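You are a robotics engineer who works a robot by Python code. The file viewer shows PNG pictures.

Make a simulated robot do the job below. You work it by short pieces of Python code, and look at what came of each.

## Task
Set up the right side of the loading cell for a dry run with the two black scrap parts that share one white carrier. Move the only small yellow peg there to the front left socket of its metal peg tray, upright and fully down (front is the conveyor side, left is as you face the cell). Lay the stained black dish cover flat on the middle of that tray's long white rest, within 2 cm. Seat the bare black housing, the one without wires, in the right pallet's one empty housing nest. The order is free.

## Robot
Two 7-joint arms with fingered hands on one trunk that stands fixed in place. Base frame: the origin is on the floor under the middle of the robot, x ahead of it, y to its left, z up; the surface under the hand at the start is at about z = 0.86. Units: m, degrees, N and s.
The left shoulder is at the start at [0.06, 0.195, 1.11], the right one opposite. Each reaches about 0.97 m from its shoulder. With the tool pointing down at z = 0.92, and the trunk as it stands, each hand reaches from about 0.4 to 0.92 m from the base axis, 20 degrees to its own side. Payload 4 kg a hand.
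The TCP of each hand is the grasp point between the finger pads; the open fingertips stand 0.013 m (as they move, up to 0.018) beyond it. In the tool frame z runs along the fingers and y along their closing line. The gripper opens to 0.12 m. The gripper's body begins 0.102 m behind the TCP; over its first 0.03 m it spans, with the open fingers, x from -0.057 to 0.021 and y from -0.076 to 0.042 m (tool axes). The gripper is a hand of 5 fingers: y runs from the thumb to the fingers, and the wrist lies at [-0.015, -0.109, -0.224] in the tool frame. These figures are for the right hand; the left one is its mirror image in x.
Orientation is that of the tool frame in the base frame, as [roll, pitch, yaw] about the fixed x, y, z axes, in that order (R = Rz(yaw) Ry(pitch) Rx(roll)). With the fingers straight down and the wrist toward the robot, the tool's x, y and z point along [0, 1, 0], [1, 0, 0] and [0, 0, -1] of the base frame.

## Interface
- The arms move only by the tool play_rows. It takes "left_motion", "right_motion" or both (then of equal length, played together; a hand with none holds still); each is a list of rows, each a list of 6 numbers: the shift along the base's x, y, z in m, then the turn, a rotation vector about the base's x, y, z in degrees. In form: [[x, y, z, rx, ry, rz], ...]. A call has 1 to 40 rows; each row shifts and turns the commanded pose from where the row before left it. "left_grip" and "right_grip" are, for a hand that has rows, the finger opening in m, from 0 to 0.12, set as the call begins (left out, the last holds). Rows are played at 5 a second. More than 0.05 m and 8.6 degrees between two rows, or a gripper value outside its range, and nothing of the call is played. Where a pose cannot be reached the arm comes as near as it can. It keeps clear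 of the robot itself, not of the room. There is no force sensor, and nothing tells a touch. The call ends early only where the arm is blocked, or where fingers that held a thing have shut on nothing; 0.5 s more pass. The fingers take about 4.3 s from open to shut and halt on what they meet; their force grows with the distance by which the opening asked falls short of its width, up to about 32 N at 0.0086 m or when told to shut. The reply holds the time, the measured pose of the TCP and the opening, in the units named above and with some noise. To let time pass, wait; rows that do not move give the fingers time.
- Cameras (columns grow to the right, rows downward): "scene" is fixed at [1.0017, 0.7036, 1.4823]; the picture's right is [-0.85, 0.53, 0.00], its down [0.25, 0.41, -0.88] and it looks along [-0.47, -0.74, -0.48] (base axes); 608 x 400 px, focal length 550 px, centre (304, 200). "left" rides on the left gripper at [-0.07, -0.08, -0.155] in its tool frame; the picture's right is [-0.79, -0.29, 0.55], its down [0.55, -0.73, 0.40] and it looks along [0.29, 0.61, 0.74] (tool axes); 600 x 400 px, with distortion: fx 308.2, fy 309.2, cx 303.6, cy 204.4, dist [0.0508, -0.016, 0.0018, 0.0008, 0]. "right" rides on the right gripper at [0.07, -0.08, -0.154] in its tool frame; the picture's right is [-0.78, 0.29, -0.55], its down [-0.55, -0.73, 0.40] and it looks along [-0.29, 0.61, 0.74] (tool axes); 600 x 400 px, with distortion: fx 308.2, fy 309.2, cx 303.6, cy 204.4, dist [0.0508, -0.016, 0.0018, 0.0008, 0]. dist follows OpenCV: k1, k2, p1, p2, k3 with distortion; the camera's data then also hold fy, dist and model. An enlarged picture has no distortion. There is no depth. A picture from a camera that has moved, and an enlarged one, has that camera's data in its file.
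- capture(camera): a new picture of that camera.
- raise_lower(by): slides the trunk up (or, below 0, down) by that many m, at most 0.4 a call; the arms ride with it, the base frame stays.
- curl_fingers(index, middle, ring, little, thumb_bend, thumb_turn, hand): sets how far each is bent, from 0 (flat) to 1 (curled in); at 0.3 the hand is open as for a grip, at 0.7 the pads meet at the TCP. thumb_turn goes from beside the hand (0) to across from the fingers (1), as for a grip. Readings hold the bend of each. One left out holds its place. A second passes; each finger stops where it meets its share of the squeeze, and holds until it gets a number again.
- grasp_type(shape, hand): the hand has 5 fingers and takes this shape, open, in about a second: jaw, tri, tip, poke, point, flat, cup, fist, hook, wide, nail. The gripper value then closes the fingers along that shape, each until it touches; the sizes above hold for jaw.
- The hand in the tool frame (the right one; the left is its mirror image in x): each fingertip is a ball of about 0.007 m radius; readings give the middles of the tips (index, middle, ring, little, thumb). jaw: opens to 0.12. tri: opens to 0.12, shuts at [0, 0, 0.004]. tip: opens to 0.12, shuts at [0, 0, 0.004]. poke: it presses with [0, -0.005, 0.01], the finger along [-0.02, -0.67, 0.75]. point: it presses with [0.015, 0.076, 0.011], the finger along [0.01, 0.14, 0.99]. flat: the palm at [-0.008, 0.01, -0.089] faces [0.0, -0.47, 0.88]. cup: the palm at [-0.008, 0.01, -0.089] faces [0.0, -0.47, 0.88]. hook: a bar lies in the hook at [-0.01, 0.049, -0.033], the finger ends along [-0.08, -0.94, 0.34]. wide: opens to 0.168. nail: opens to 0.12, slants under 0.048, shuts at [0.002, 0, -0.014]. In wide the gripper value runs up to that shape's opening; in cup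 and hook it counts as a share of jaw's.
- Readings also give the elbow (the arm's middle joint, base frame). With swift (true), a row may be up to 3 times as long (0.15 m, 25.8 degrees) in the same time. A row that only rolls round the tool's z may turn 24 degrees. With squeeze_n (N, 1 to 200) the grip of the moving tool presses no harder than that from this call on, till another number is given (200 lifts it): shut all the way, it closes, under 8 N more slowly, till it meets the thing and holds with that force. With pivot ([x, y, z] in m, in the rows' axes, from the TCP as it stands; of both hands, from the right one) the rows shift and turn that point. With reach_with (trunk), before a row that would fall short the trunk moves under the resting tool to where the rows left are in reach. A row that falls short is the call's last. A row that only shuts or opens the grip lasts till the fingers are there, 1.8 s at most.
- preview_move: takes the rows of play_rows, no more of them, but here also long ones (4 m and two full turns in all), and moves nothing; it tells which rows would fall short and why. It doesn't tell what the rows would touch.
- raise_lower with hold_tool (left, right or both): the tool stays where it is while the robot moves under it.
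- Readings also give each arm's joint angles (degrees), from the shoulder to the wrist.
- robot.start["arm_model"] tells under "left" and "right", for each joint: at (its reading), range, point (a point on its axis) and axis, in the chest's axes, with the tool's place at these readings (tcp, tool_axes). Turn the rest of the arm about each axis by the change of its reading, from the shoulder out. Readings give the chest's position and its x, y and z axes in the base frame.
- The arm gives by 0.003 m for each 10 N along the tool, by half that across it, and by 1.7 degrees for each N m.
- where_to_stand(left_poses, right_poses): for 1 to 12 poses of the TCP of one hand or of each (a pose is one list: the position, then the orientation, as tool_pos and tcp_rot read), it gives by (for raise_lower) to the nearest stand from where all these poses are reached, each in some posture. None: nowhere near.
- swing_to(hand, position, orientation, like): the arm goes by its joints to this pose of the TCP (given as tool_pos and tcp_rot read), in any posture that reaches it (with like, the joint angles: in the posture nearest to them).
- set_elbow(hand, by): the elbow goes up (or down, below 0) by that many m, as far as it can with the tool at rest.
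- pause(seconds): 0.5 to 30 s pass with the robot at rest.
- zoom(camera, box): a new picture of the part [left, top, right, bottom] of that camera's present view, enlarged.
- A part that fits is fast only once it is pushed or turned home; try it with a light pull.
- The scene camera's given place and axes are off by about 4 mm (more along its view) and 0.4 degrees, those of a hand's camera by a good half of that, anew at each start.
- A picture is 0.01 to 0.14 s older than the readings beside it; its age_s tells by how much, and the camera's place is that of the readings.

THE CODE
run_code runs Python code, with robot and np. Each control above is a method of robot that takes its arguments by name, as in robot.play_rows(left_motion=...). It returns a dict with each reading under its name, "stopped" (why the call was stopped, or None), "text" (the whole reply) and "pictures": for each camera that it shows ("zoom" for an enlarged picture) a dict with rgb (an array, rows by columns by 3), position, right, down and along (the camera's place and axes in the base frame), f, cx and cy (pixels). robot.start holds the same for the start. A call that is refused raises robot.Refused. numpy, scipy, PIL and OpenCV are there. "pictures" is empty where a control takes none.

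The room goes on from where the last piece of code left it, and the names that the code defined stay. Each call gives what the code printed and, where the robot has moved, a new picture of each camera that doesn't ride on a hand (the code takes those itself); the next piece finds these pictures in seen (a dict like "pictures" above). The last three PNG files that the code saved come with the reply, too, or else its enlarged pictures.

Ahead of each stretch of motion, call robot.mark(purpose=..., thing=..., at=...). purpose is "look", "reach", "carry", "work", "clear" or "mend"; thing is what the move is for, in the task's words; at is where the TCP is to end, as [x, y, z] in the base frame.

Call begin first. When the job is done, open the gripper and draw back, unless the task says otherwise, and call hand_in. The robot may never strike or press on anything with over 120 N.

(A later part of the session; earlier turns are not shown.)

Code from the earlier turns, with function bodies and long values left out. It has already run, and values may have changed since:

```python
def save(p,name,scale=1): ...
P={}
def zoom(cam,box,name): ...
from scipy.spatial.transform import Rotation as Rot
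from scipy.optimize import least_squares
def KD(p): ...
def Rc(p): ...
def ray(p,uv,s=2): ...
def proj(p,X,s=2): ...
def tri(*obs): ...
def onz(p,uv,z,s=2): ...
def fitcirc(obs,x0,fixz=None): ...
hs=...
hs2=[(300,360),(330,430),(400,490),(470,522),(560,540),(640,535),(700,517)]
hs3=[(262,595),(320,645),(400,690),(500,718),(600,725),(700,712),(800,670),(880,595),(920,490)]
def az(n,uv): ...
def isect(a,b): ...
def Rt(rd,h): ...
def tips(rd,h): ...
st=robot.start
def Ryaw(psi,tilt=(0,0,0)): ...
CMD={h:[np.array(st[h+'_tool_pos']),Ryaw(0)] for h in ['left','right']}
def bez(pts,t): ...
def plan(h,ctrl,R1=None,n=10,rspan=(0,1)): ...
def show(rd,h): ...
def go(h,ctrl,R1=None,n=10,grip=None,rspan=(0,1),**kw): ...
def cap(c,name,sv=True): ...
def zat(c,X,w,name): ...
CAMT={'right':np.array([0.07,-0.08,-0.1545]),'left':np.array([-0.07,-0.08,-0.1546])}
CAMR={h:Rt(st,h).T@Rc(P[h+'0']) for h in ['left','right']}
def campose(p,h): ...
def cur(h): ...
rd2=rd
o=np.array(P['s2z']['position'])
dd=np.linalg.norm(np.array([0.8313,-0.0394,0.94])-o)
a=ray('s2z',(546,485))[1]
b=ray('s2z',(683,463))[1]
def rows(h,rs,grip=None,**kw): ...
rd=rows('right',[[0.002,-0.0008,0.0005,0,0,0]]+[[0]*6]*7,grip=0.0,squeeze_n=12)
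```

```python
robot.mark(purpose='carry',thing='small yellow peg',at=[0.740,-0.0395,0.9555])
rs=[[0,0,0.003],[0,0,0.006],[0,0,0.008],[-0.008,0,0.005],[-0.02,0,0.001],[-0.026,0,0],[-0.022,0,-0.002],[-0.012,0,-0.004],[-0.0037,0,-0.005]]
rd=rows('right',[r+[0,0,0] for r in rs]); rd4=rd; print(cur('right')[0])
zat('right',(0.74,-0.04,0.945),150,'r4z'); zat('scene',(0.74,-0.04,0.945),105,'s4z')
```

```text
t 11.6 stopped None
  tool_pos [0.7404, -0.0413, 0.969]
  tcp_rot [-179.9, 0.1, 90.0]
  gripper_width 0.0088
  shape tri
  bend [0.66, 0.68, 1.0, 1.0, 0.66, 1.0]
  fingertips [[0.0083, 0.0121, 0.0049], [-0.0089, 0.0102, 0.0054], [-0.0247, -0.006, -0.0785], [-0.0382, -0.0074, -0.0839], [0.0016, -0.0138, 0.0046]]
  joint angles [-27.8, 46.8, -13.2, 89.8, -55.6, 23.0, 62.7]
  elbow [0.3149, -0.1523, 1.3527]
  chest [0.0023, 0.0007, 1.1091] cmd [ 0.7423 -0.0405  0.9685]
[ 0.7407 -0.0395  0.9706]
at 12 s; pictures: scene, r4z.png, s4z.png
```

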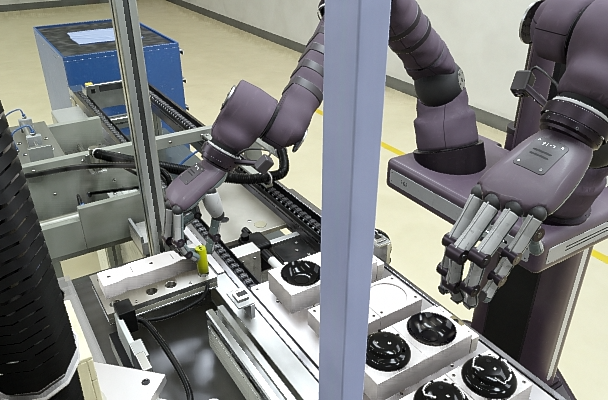

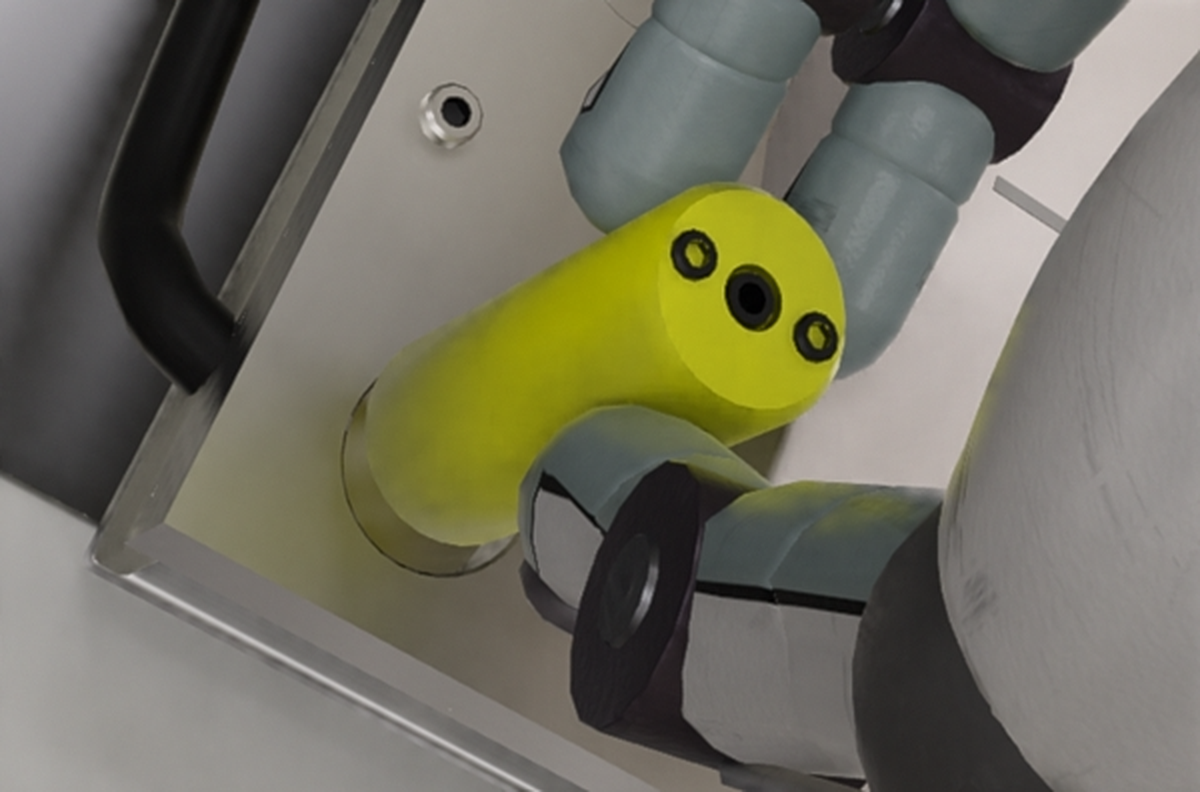

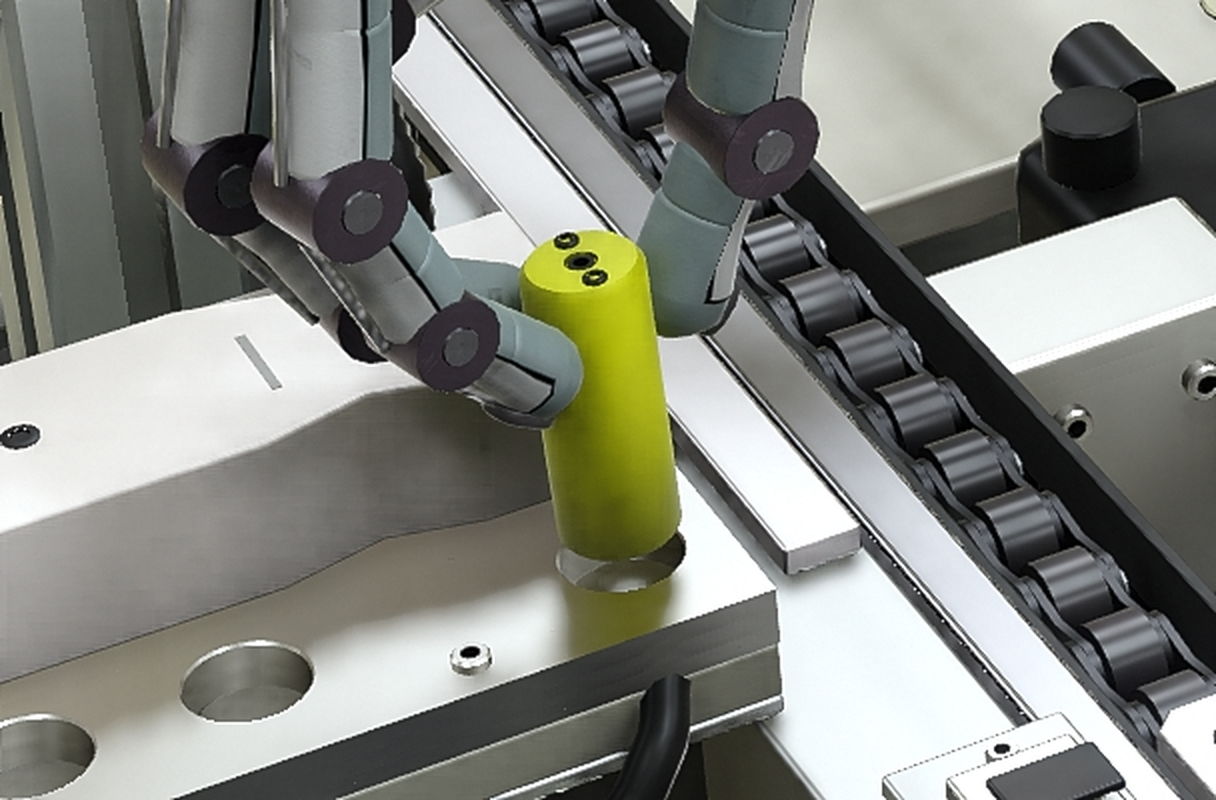

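```python
sr=[(376,380),(352,415),(342,460),(348,505),(375,548),(410,570),(445,576),(480,568),(505,549)]
ss=[(556,560),(563,576),(585,588),(612,591),(645,586),(672,572),(686,549)]
pr=[(378,382),(367,410),(367,445),(378,485),(400,517),(435,539),(475,545),(510,537)]
ps=[(557,538),(572,552),(595,559),(620,559),(648,553),(670,540),(681,520)]
z0=0.9176
def fitc(n,pts,z,r):
    X=np.array([onz(n,p,z) for p in pts])[:,:2]
    return least_squares(lambda c:np.linalg.norm(X-c,axis=1)-r,[0.74,-0.0395]).x
print(fitcirc([('r4z',sr)],[.74,-.04,z0,.01],z0),fitcirc([('s4z',ss)],[.74,-.04,z0,.01],z0))
print(fitcirc([('r4z',pr)],[.74,-.04,z0,.01],z0+.006),fitcirc([('s4z',ps)],[.74,-.04,z0,.01],z0+.006))
cr=fitc('r4z',sr,z0,0.0099);cs=fitc('s4z',ss,z0,0.0099)
for dz in [0.004,0.005,0.006,0.007,0.008]:
    print(dz,fitc('r4z',pr,z0+dz,0.0094)-cr,fitc('s4z',ps,z0+dz,0.0094)-cs)
print(cr,cs,tri(('r4z',(752,297)),('s4z',(580,261))),tri(('r4z',(455,111)),('s4z',(471,654))))
```

```text
(array([ 0.7393, -0.0385,  0.9176,  0.0095]), np.float64(9.275408178811666e-05)) (array([ 0.74  , -0.0412,  0.9176,  0.0097]), np.float64(7.604479401494661e-05))
(array([ 0.7405, -0.0375,  0.9236,  0.0094]), np.float64(9.016997909859492e-05)) (array([ 0.7401, -0.0405,  0.9236,  0.0094]), np.float64(0.0001010936167820508))
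0.004 [0.0014 0.0005] [-0.0007 -0.0017]
0.005 [0.001  0.0008] [-0.0002 -0.0004]
0.006 [0.0007 0.0012] [0.0002 0.0009]
0.007 [0.0004 0.0015] [0.0007 0.0022]
0.008 [0.     0.0018] [0.0012 0.0035]
[ 0.7398 -0.0387] [ 0.7399 -0.0415] (array([ 0.7419, -0.038 ,  0.972 ]), [0.001, 0.001]) (array([ 0.7692, -0.0255,  0.92  ]), [0.0008, 0.0008])
at 12 s; pictures: none, as the robot has not moved
```

```python
rd=rows('right',[[-0.0003,-0.0008,-0.002,0,-1.0,0],[-0.0002,-0.0005,-0.0025,0,-0.8,0]],pivot=[0,0,-0.046]); print(cur('right')[0])
zat('right',(0.74,-0.04,0.935),105,'r5z'); zat('scene',(0.74,-0.04,0.945),105,'s5z')
```

```text
t 12.6 stopped None
  tool_pos [0.7384, -0.0408, 0.9646]
  tcp_rot [178.2, 0.0, 89.9]
  gripper_width 0.0094
  shape tri
  bend [0.66, 0.68, 1.0, 1.0, 0.66, 1.0]
  fingertips [[0.0083, 0.0121, 0.0049], [-0.0089, 0.0102, 0.0054], [-0.0247, -0.006, -0.0785], [-0.0382, -0.0074, -0.0839], [0.0016, -0.0138, 0.0046]]
  joint angles [-31.6, 47.1, -19.1, 93.0, -58.6, 17.8, 68.2]
  elbow [0.3071, -0.1371, 1.3562]
  chest [0.0023, 0.0008, 1.1091] cmd [ 0.7418 -0.0418  0.964 ]
[ 0.7389 -0.0399  0.9658]
at 13 s; pictures: scene, r5z.png, s5z.png
```

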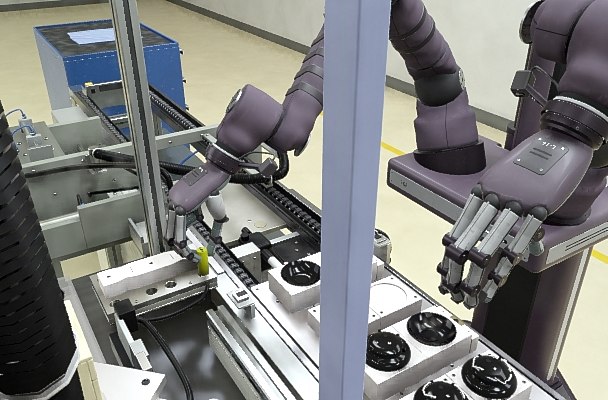

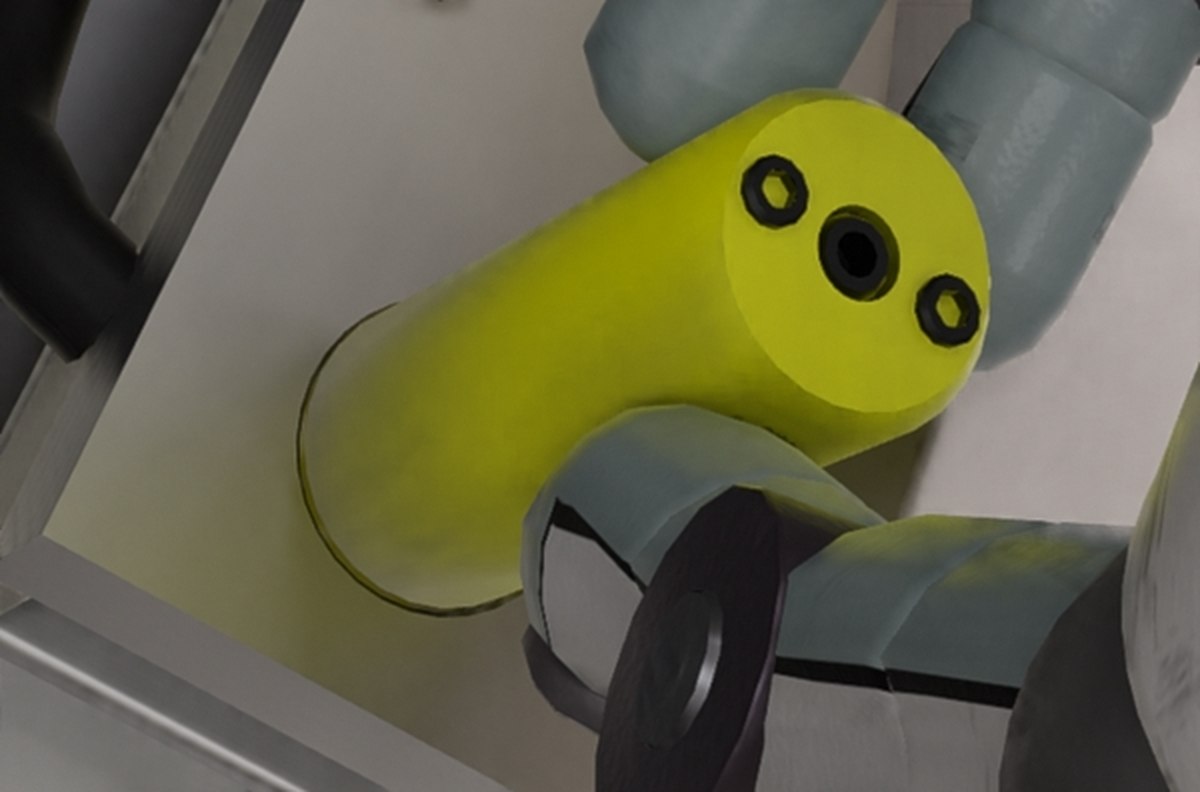

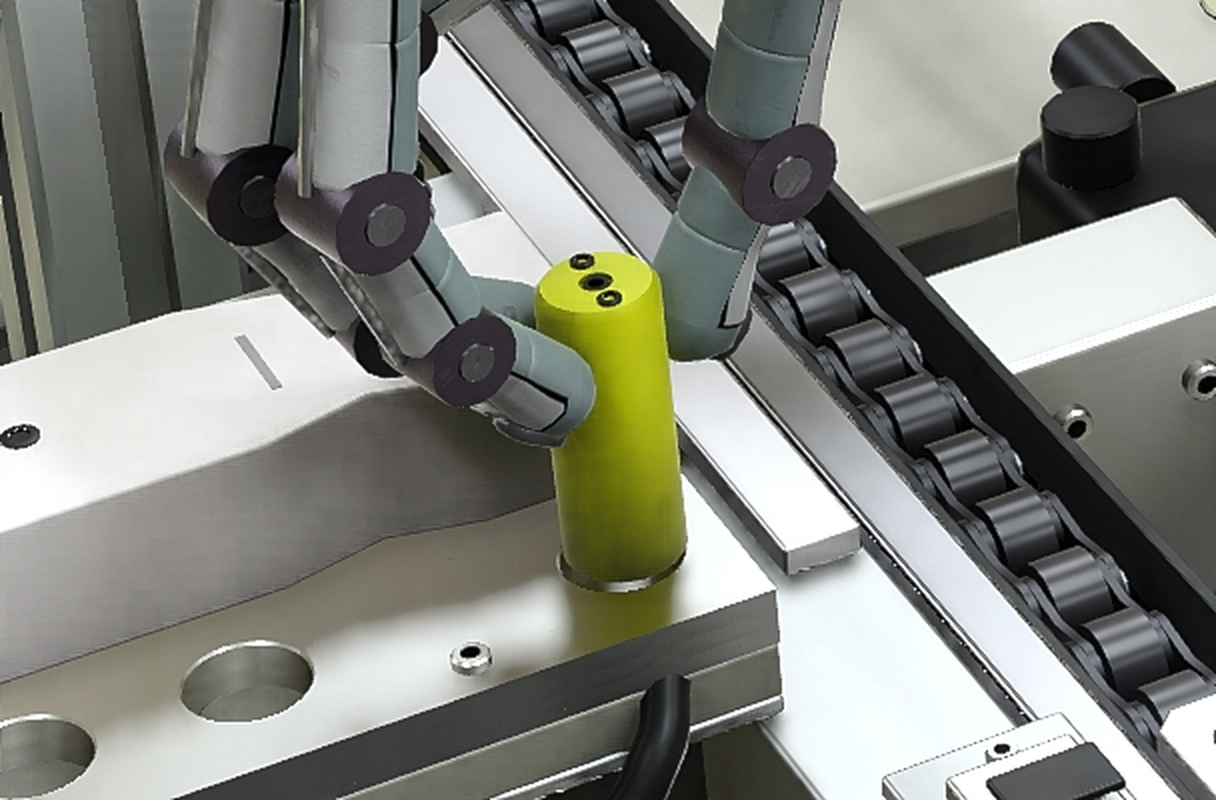

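```python
sr5=[(396,303),(360,322),(325,357),(304,400),(297,450),(305,505),(332,555),(375,595),(420,613),(460,615),(500,606)]
pr5=[(335,350),(311,395),(303,450),(312,500),(338,548),(378,586),(420,605),(460,608),(500,599)]
ps5=[(562,556),(576,573),(600,581),(625,582),(652,576),(675,562),(686,543)]
cr=fitc('r5z',sr5,z0,0.0096);cs=fitc('s5z',ss,z0,0.0097)
for dz in [0.001,0.0015,0.002,0.0025,0.003]:
    print(dz,fitc('r5z',pr5,z0+dz,0.0093)-cr,fitc('s5z',ps5,z0+dz,0.0094)-cs)
print(tri(('r5z',(858,253)),('s5z',(595,282))))
```

```text
0.001 [-0.0002  0.0003] [-0.0007 -0.0002]
0.0015 [-0.0004  0.0004] [-0.0005  0.0004]
0.002 [-0.0006  0.0006] [-0.0003  0.0011]
0.0025 [-0.0007  0.0007] [-0.      0.0017]
0.003 [-0.0009  0.0009] [0.0002 0.0024]
(array([ 0.7399, -0.0382,  0.9675]), [0.001, 0.001])
at 13 s; pictures: none, as the robot has not moved
```

```python
rd=rows('right',[[0.0004,-0.0005,-0.0005,0,0,0],[0,0,-0.0012,0,0,0],[0,0,-0.002,0,0,0],[0,0,-0.0028,0,0,0],[0,0,-0.0025,0,0,0],[0,0,-0.0015,0,0,0]]); print(cur('right')[0])
zat('right',(0.74,-0.04,0.935),105,'r6z'); zat('scene',(0.74,-0.04,0.945),105,'s6z')
```

```text
t 14.0 stopped None
  tool_pos [0.7388, -0.041, 0.9565]
  tcp_rot [178.2, 0.0, 90.0]
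  gripper_width 0.0101
  shape tri
  bend [0.67, 0.68, 1.0, 1.0, 0.66, 1.0]
  fingertips [[0.0087, 0.0123, 0.004], [-0.0089, 0.0102, 0.0054], [-0.0247, -0.006, -0.0785], [-0.038, -0.0061, -0.0837], [0.001, -0.0152, 0.004]]
  joint angles [-32.3, 48.1, -20.8, 93.4, -59.3, 16.1, 69.5]
  elbow [0.307, -0.134, 1.3546]
  chest [0.0022, 0.0008, 1.1091] cmd [ 0.7422 -0.0423  0.9535]
[ 0.7396 -0.0416  0.9555]
at 14 s; pictures: scene, r6z.png, s6z.png
```

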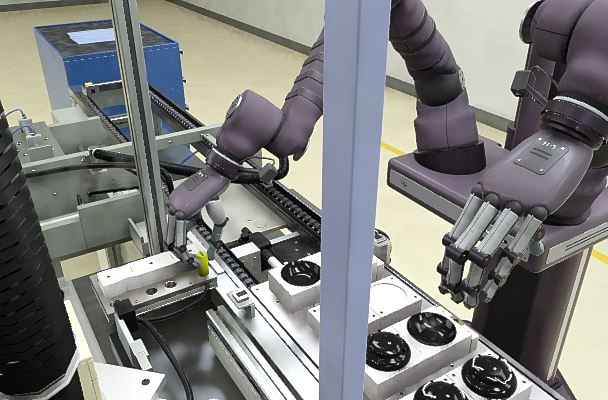

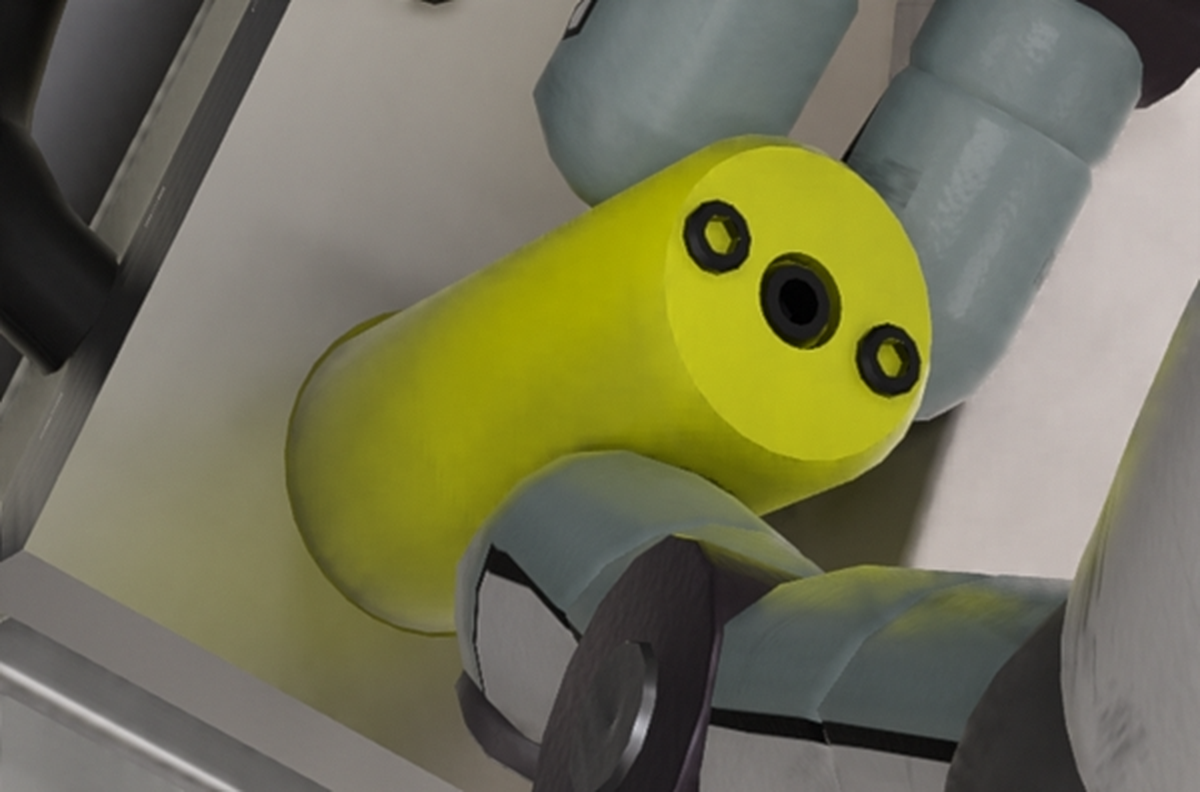

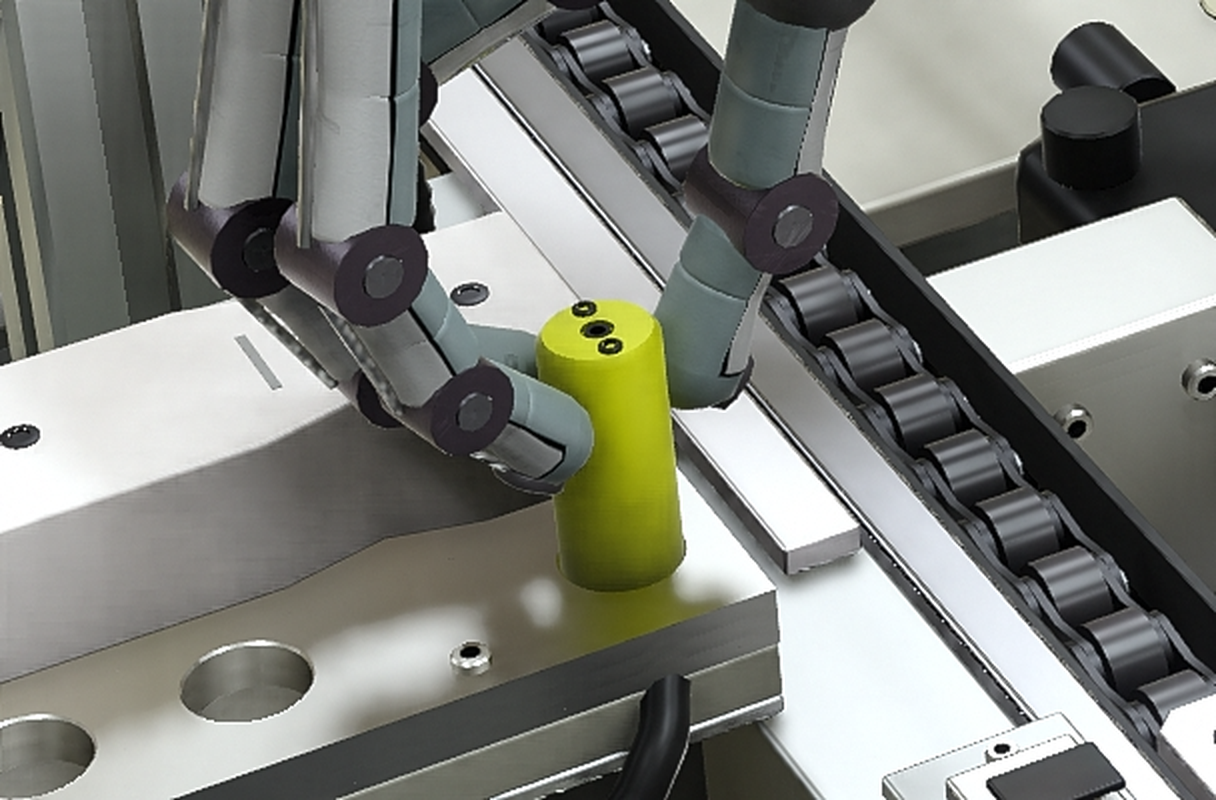

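```python
print(tri(('r6z',(799,300)),('s6z',(596,329))))
def height(n,uv,xy):
    o,d=ray(n,uv); t=(np.array(xy)-o[:2])@d[:2]/(d[:2]@d[:2]); return o+d*t
print('now',height('s6z',(596,329),cs),cs)
s3=[(95,748),(88,768),(65,787),(35,796),(8,796),(80,724),(50,715),(20,717)]
X=np.array([onz('s6z',p,z0) for p in s3])[:,:2]; c3=least_squares(lambda c:np.linalg.norm(X-c,axis=1)-0.0097,[0.83,-0.04]).x
print('before',height('s2z',(595,358),c3),c3)
```

```text
(array([ 0.7399, -0.0395,  0.9583]), [0.0011, 0.0011])
now [ 0.7401 -0.0413  0.9582] [ 0.74   -0.0412]
before [ 0.8318 -0.0407  0.9576] [ 0.8318 -0.0407]
at 14 s; pictures: none, as the robot has not moved
```

```python
robot.mark(purpose='work',thing='small yellow peg',at=[0.7395,-0.041,0.954])
rd=rows('right',[[0,0,-0.0015,0,0,0]])
zat('scene',(0.74,-0.04,0.945),105,'s7z')
robot.mark(purpose='clear',thing='small yellow peg',at=[0.58,-0.24,1.16])
rd=rows('right',[[0]*6],grip=0.04)
CMD['right']=list(cur('right'))
rd=go('right',[(0.74,-0.041,1.08),(0.60,-0.03,1.14),(0.58,-0.24,1.16)],n=13)
zat('scene',(0.74,-0.04,0.945),105,'s8z'); zat('right',(0.80,-0.07,0.93),210,'r8z')
```

```text
t 14.7 stopped None
  tool_pos [0.7414, -0.0421, 0.9547]
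  tcp_rot [178.1, 0.0, 90.0]
  gripper_width 0.0101
  shape tri
  bend [0.67, 0.68, 1.0, 1.0, 0.66, 1.0]
  fingertips [[0.0087, 0.0123, 0.004], [-0.0082, 0.0091, 0.0051], [-0.0247, -0.006, -0.0785], [-0.038, -0.0061, -0.0837], [0.0012, -0.0141, 0.0034]]
  joint angles [-32.3, 48.3, -20.8, 93.2, -59.2, 16.0, 69.6]
  elbow [0.3112, -0.1335, 1.35]
  chest [0.0022, 0.0009, 1.109] cmd [ 0.7422 -0.0423  0.952 ]
t 16.1 stopped None
  tool_pos [0.741, -0.0418, 0.9519]
  tcp_rot [178.2, 0.0, 89.9]
  gripper_width 0.0404
  shape tri
  bend [0.56, 0.56, 0.95, 0.96, 0.57, 1.0]
  fingertips [[0.009, 0.0275, 0.0045], [-0.0079, 0.0269, 0.0051], [-0.0237, -0.0096, -0.0659], [-0.037, -0.0115, -0.0741], [0.0004, -0.0286, 0.0032]]
  joint angles [-32.3, 48.5, -21.0, 93.3, -59.3, 15.8, 69.8]
  elbow [0.3125, -0.1306, 1.3533]
  chest [0.0026, 0.0009, 1.109] cmd [ 0.7422 -0.0423  0.952 ]
t 20.0 stopped None
  tool_pos [0.5824, -0.2401, 1.161]
  tcp_rot [178.2, 0.0, 89.9]
  gripper_width 0.0404
  shape tri
  bend [0.56, 0.57, 0.95, 0.96, 0.57, 1.0]
  fingertips [[0.009, 0.0275, 0.0045], [-0.0079, 0.0269, 0.0051], [-0.0237, -0.0096, -0.0659], [-0.037, -0.0115, -0.0741], [0.0004, -0.0286, 0.0032]]
  joint angles [-24.9, 1.8, -13.2, 113.0, -41.6, 35.3, 32.9]
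  elbow [0.1058, -0.3077, 1.4437]
  chest [0.0015, -0.0005, 1.1095] cmd [ 0.58 -0.24  1.16]
at 20 s; pictures: scene, s7z.png, s8z.png, r8z.png
```

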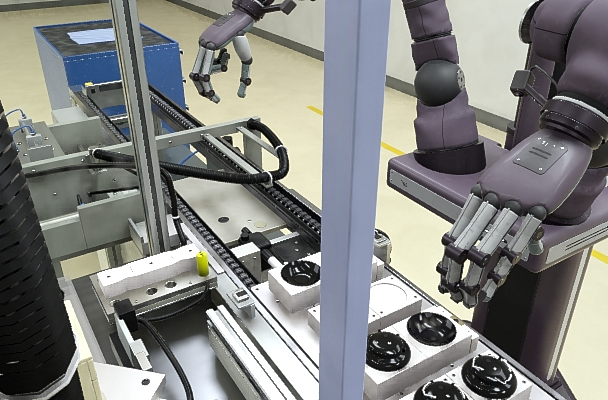

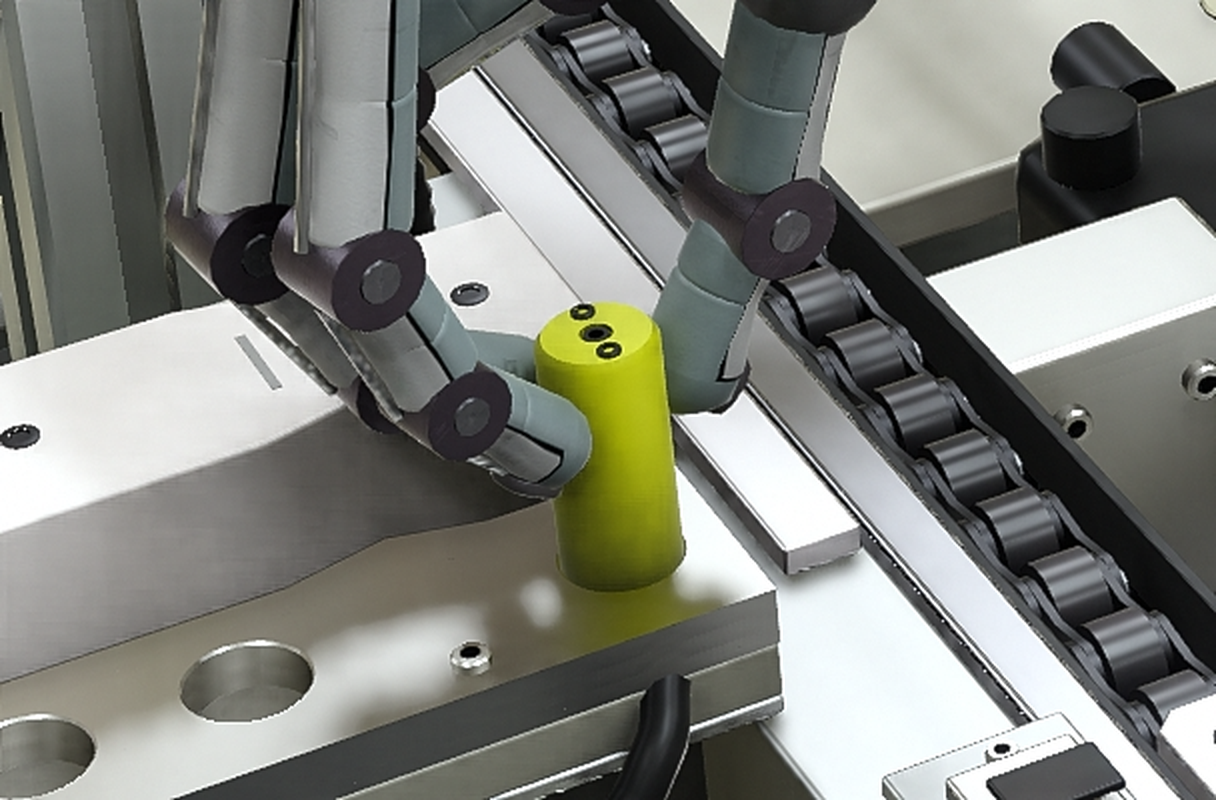

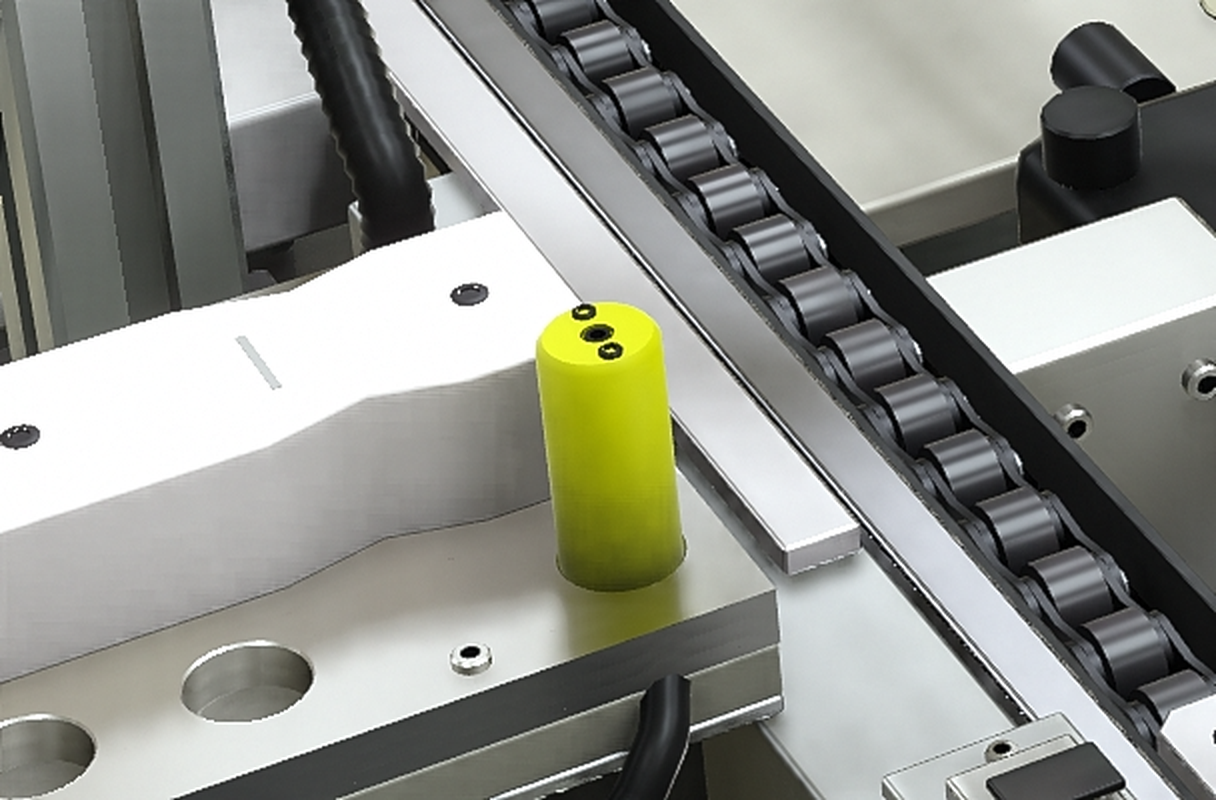

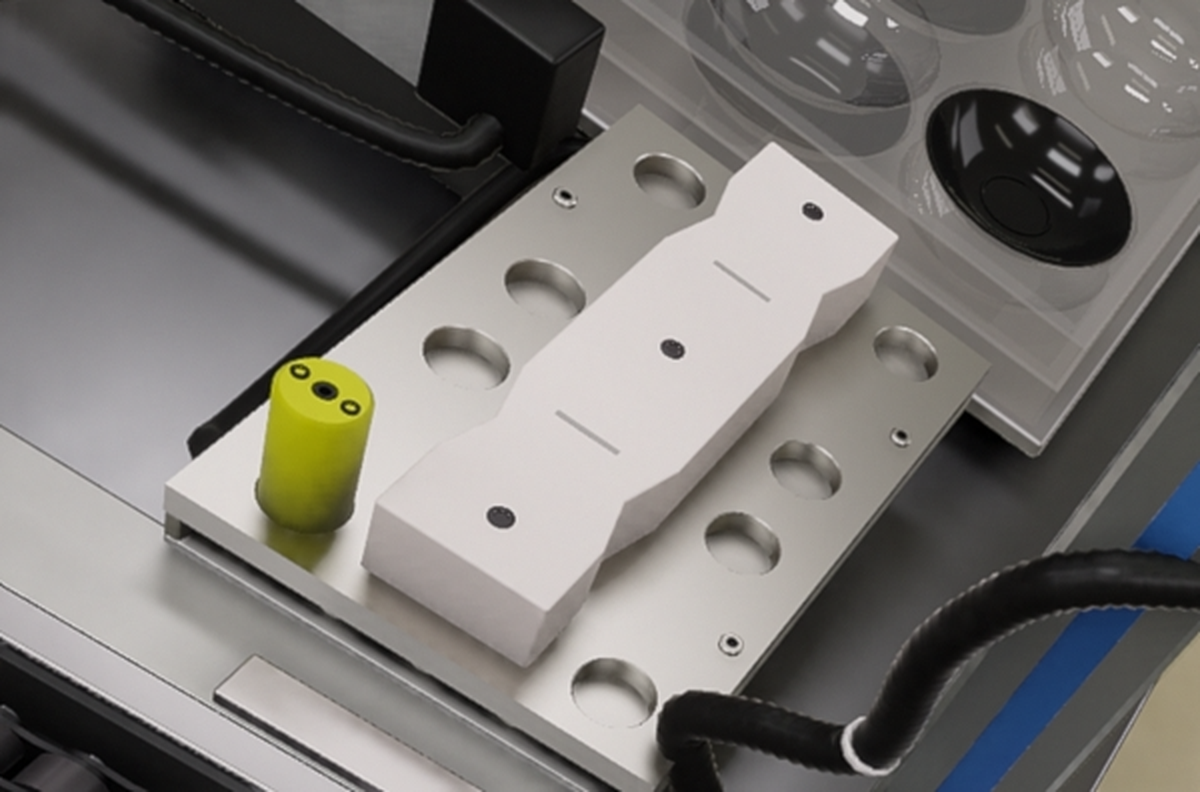

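```python
print('peg',height('s8z',(596,333),cs))
robot.mark(purpose='reach',thing='bare black housing',at=[0.612,0.2895,0.963])
rd=robot.grasp_type(shape='tri',hand='left')
CMD['left']=[np.array([0.5728,0.4068,1.1438]),Ryaw(-0.1)]
rd=go('left',[(0.59,0.34,1.11),(0.609,0.294,1.015)],R1=Ryaw(-23),n=10,grip=0.066); rdL1=rd
print(cur('left')[0])
cap('left','l1'); zat('left',(0.612,0.2895,0.95),180,'l1z'); zat('scene',(0.60,0.29,0.98),150,'s9z')
```

```text
peg [ 0.7402 -0.0413  0.9575]
t 24.1 stopped None
  tool_pos [0.6071, 0.2937, 1.0159]
  tcp_rot [-180.0, 0.2, 67.0]
  gripper_width 0.0647
  shape tri
  bend [0.48, 0.48, 0.95, 0.96, 0.49, 1.0]
  fingertips [[-0.0094, 0.04, 0.0049], [0.0092, 0.04, 0.0048], [0.0243, -0.0101, -0.0649], [0.0365, -0.0117, -0.0733], [0.0002, -0.0404, 0.0052]]
  joint angles [11.7, 16.1, 8.4, 106.0, -6.9, 24.4, -28.0]
  elbow [0.1907, 0.3276, 1.4096]
  chest [0.0017, -0.0006, 1.1095] cmd [0.609 0.294 1.015]
[0.608  0.2935 1.0172]
at 24 s; pictures: scene, l1.png, l1z.png, s9z.png
```

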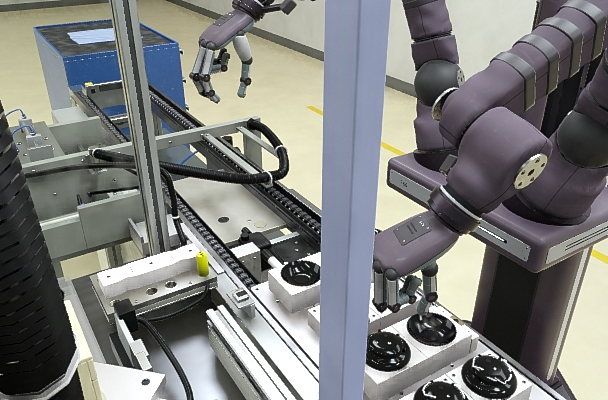

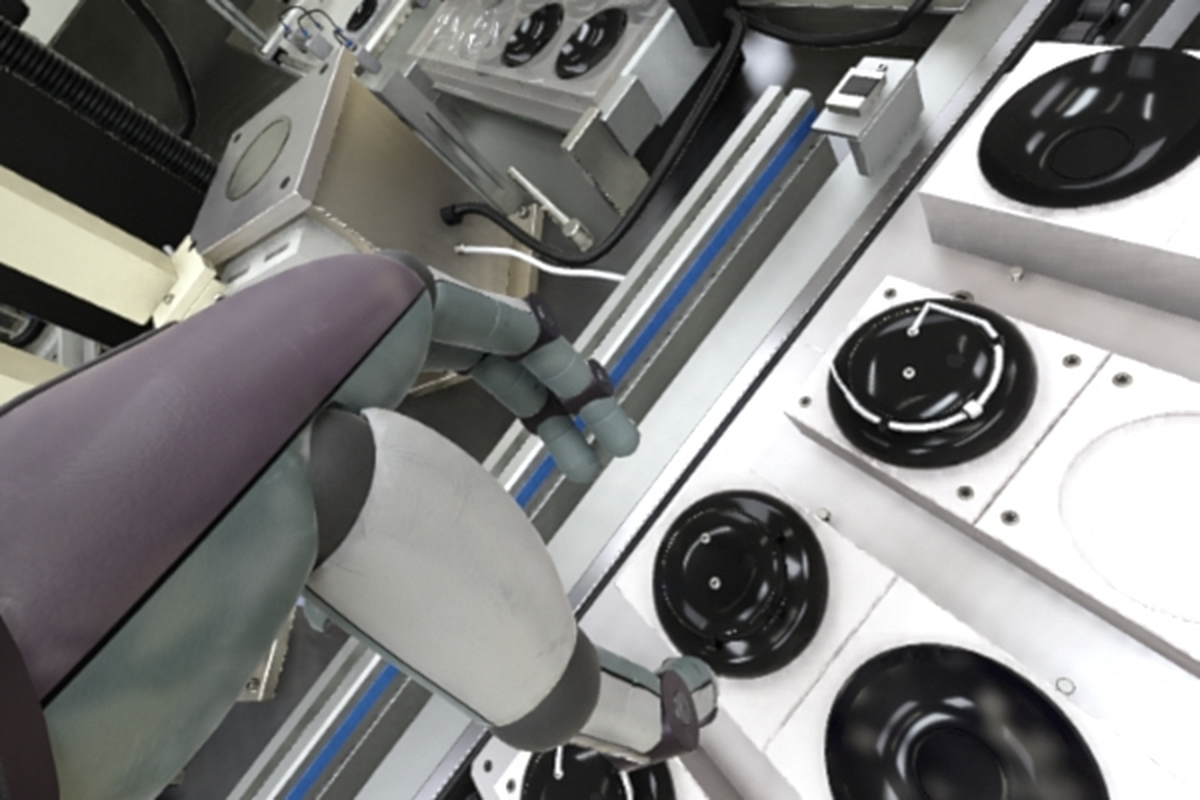

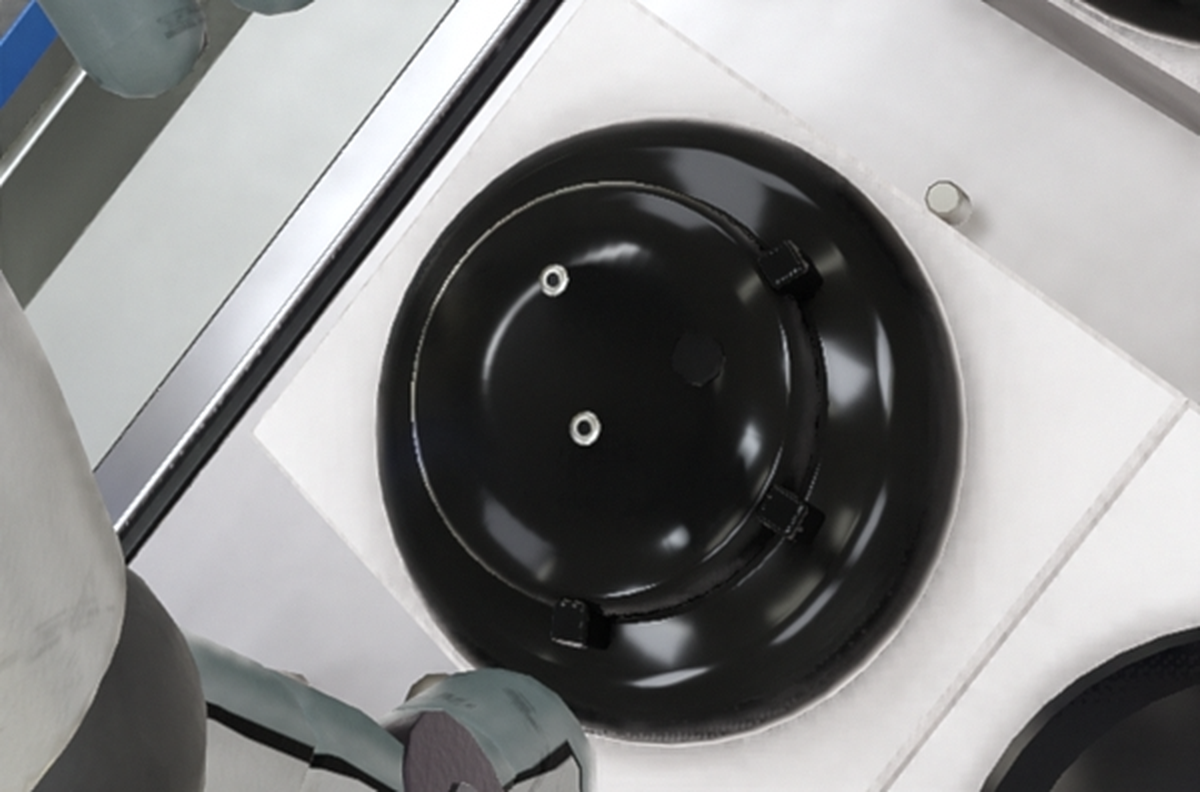

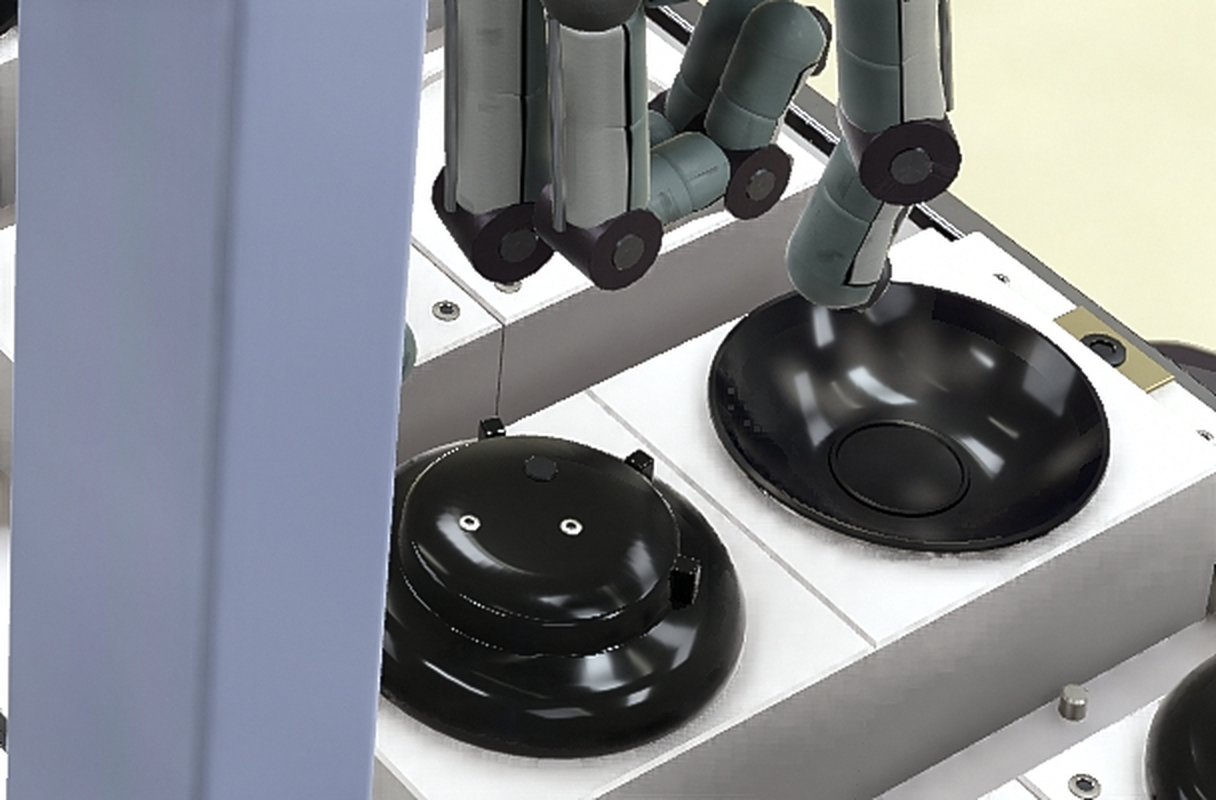

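```python
zat('left',(0.535,0.186,0.93),180,'l1n'); zat('left',(0.606,0.186,0.94),180,'l1w'); zat('left',(0.53,0.289,0.94),180,'l1d')
for k,a,b,c in [('e1',(421,296),(503,297),(553,279)),('e2',(605,303),(501,404),(585,428)),('dot',(552,199),(615,382),(697,360))]:
    print(k,*tri(('s_house',a),('l_house',b),('l1z',c)),tri(('l_house',b),('l1z',c)))
h1=[(413,385),(428,315),(470,245),(530,200),(600,182),(660,190),(720,215),(790,370),(780,460),(640,592),(500,575),(440,510),(417,450)]
print('drumtop',fitcirc([('s_house',hs),('l1z',h1)],[0.61,0.29,0.955,0.025]))
h2=[(815,330),(827,400),(818,470),(740,572),(690,603),(640,618)]
print('drumbot',fitcirc([('s_house',hs2),('l1z',h2)],[0.61,0.29,0.95,0.025]))
h3=[(377,430),(395,320),(450,215),(540,145),(660,118),(780,140),(880,215),(945,330),(962,430),(935,570),(860,675),(770,727),(680,743)]
print('base',fitcirc([('s_house',hs3),('l1z',h3)],[0.61,0.29,0.94,0.035]))
print('thumb',tri(('l1z',(510,752)),('s9z',(838,258))),tips(rdL1,'left'))
print('carBL',tri(('l1z',(254,432)),('s_pal2',(165,712))))
```

```text
e1 [0.6227 0.2828 0.9584] [0.0007, 0.0013, 0.0009] (array([0.6261, 0.2829, 0.9508]), [0.0, 0.0])
e2 [0.6087 0.2928 0.9584] [0.0009, 0.0014, 0.0009] (array([0.6116, 0.2932, 0.9508]), [0.0001, 0.0001])
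dot [0.6036 0.279  0.9579] [0.0009, 0.0013, 0.0009] (array([0.6063, 0.279 , 0.9505]), [0.0002, 0.0002])
drumtop (array([0.6115, 0.2879, 0.9568, 0.0228]), np.float64(0.000695961259261163))
drumbot (array([0.611 , 0.2877, 0.9502, 0.0238]), np.float64(0.0003425523898194713))
base (array([0.6116, 0.2882, 0.941 , 0.036 ]), np.float64(0.0010985614024911147))
thumb (array([0.5711, 0.3077, 1.0111]), [0.0004, 0.0004]) [[0.6402 0.2694 1.011 ]
 [0.6475 0.2865 1.0111]
 [0.6074 0.3202 1.0807]
 [0.6107 0.3321 1.0891]
 [0.57   0.3097 1.0107]]
carBL (array([0.6543, 0.3257, 0.9372]), [0.0001, 0.0001])
at 24 s; pictures: l1n.png, l1w.png, l1d.png
```

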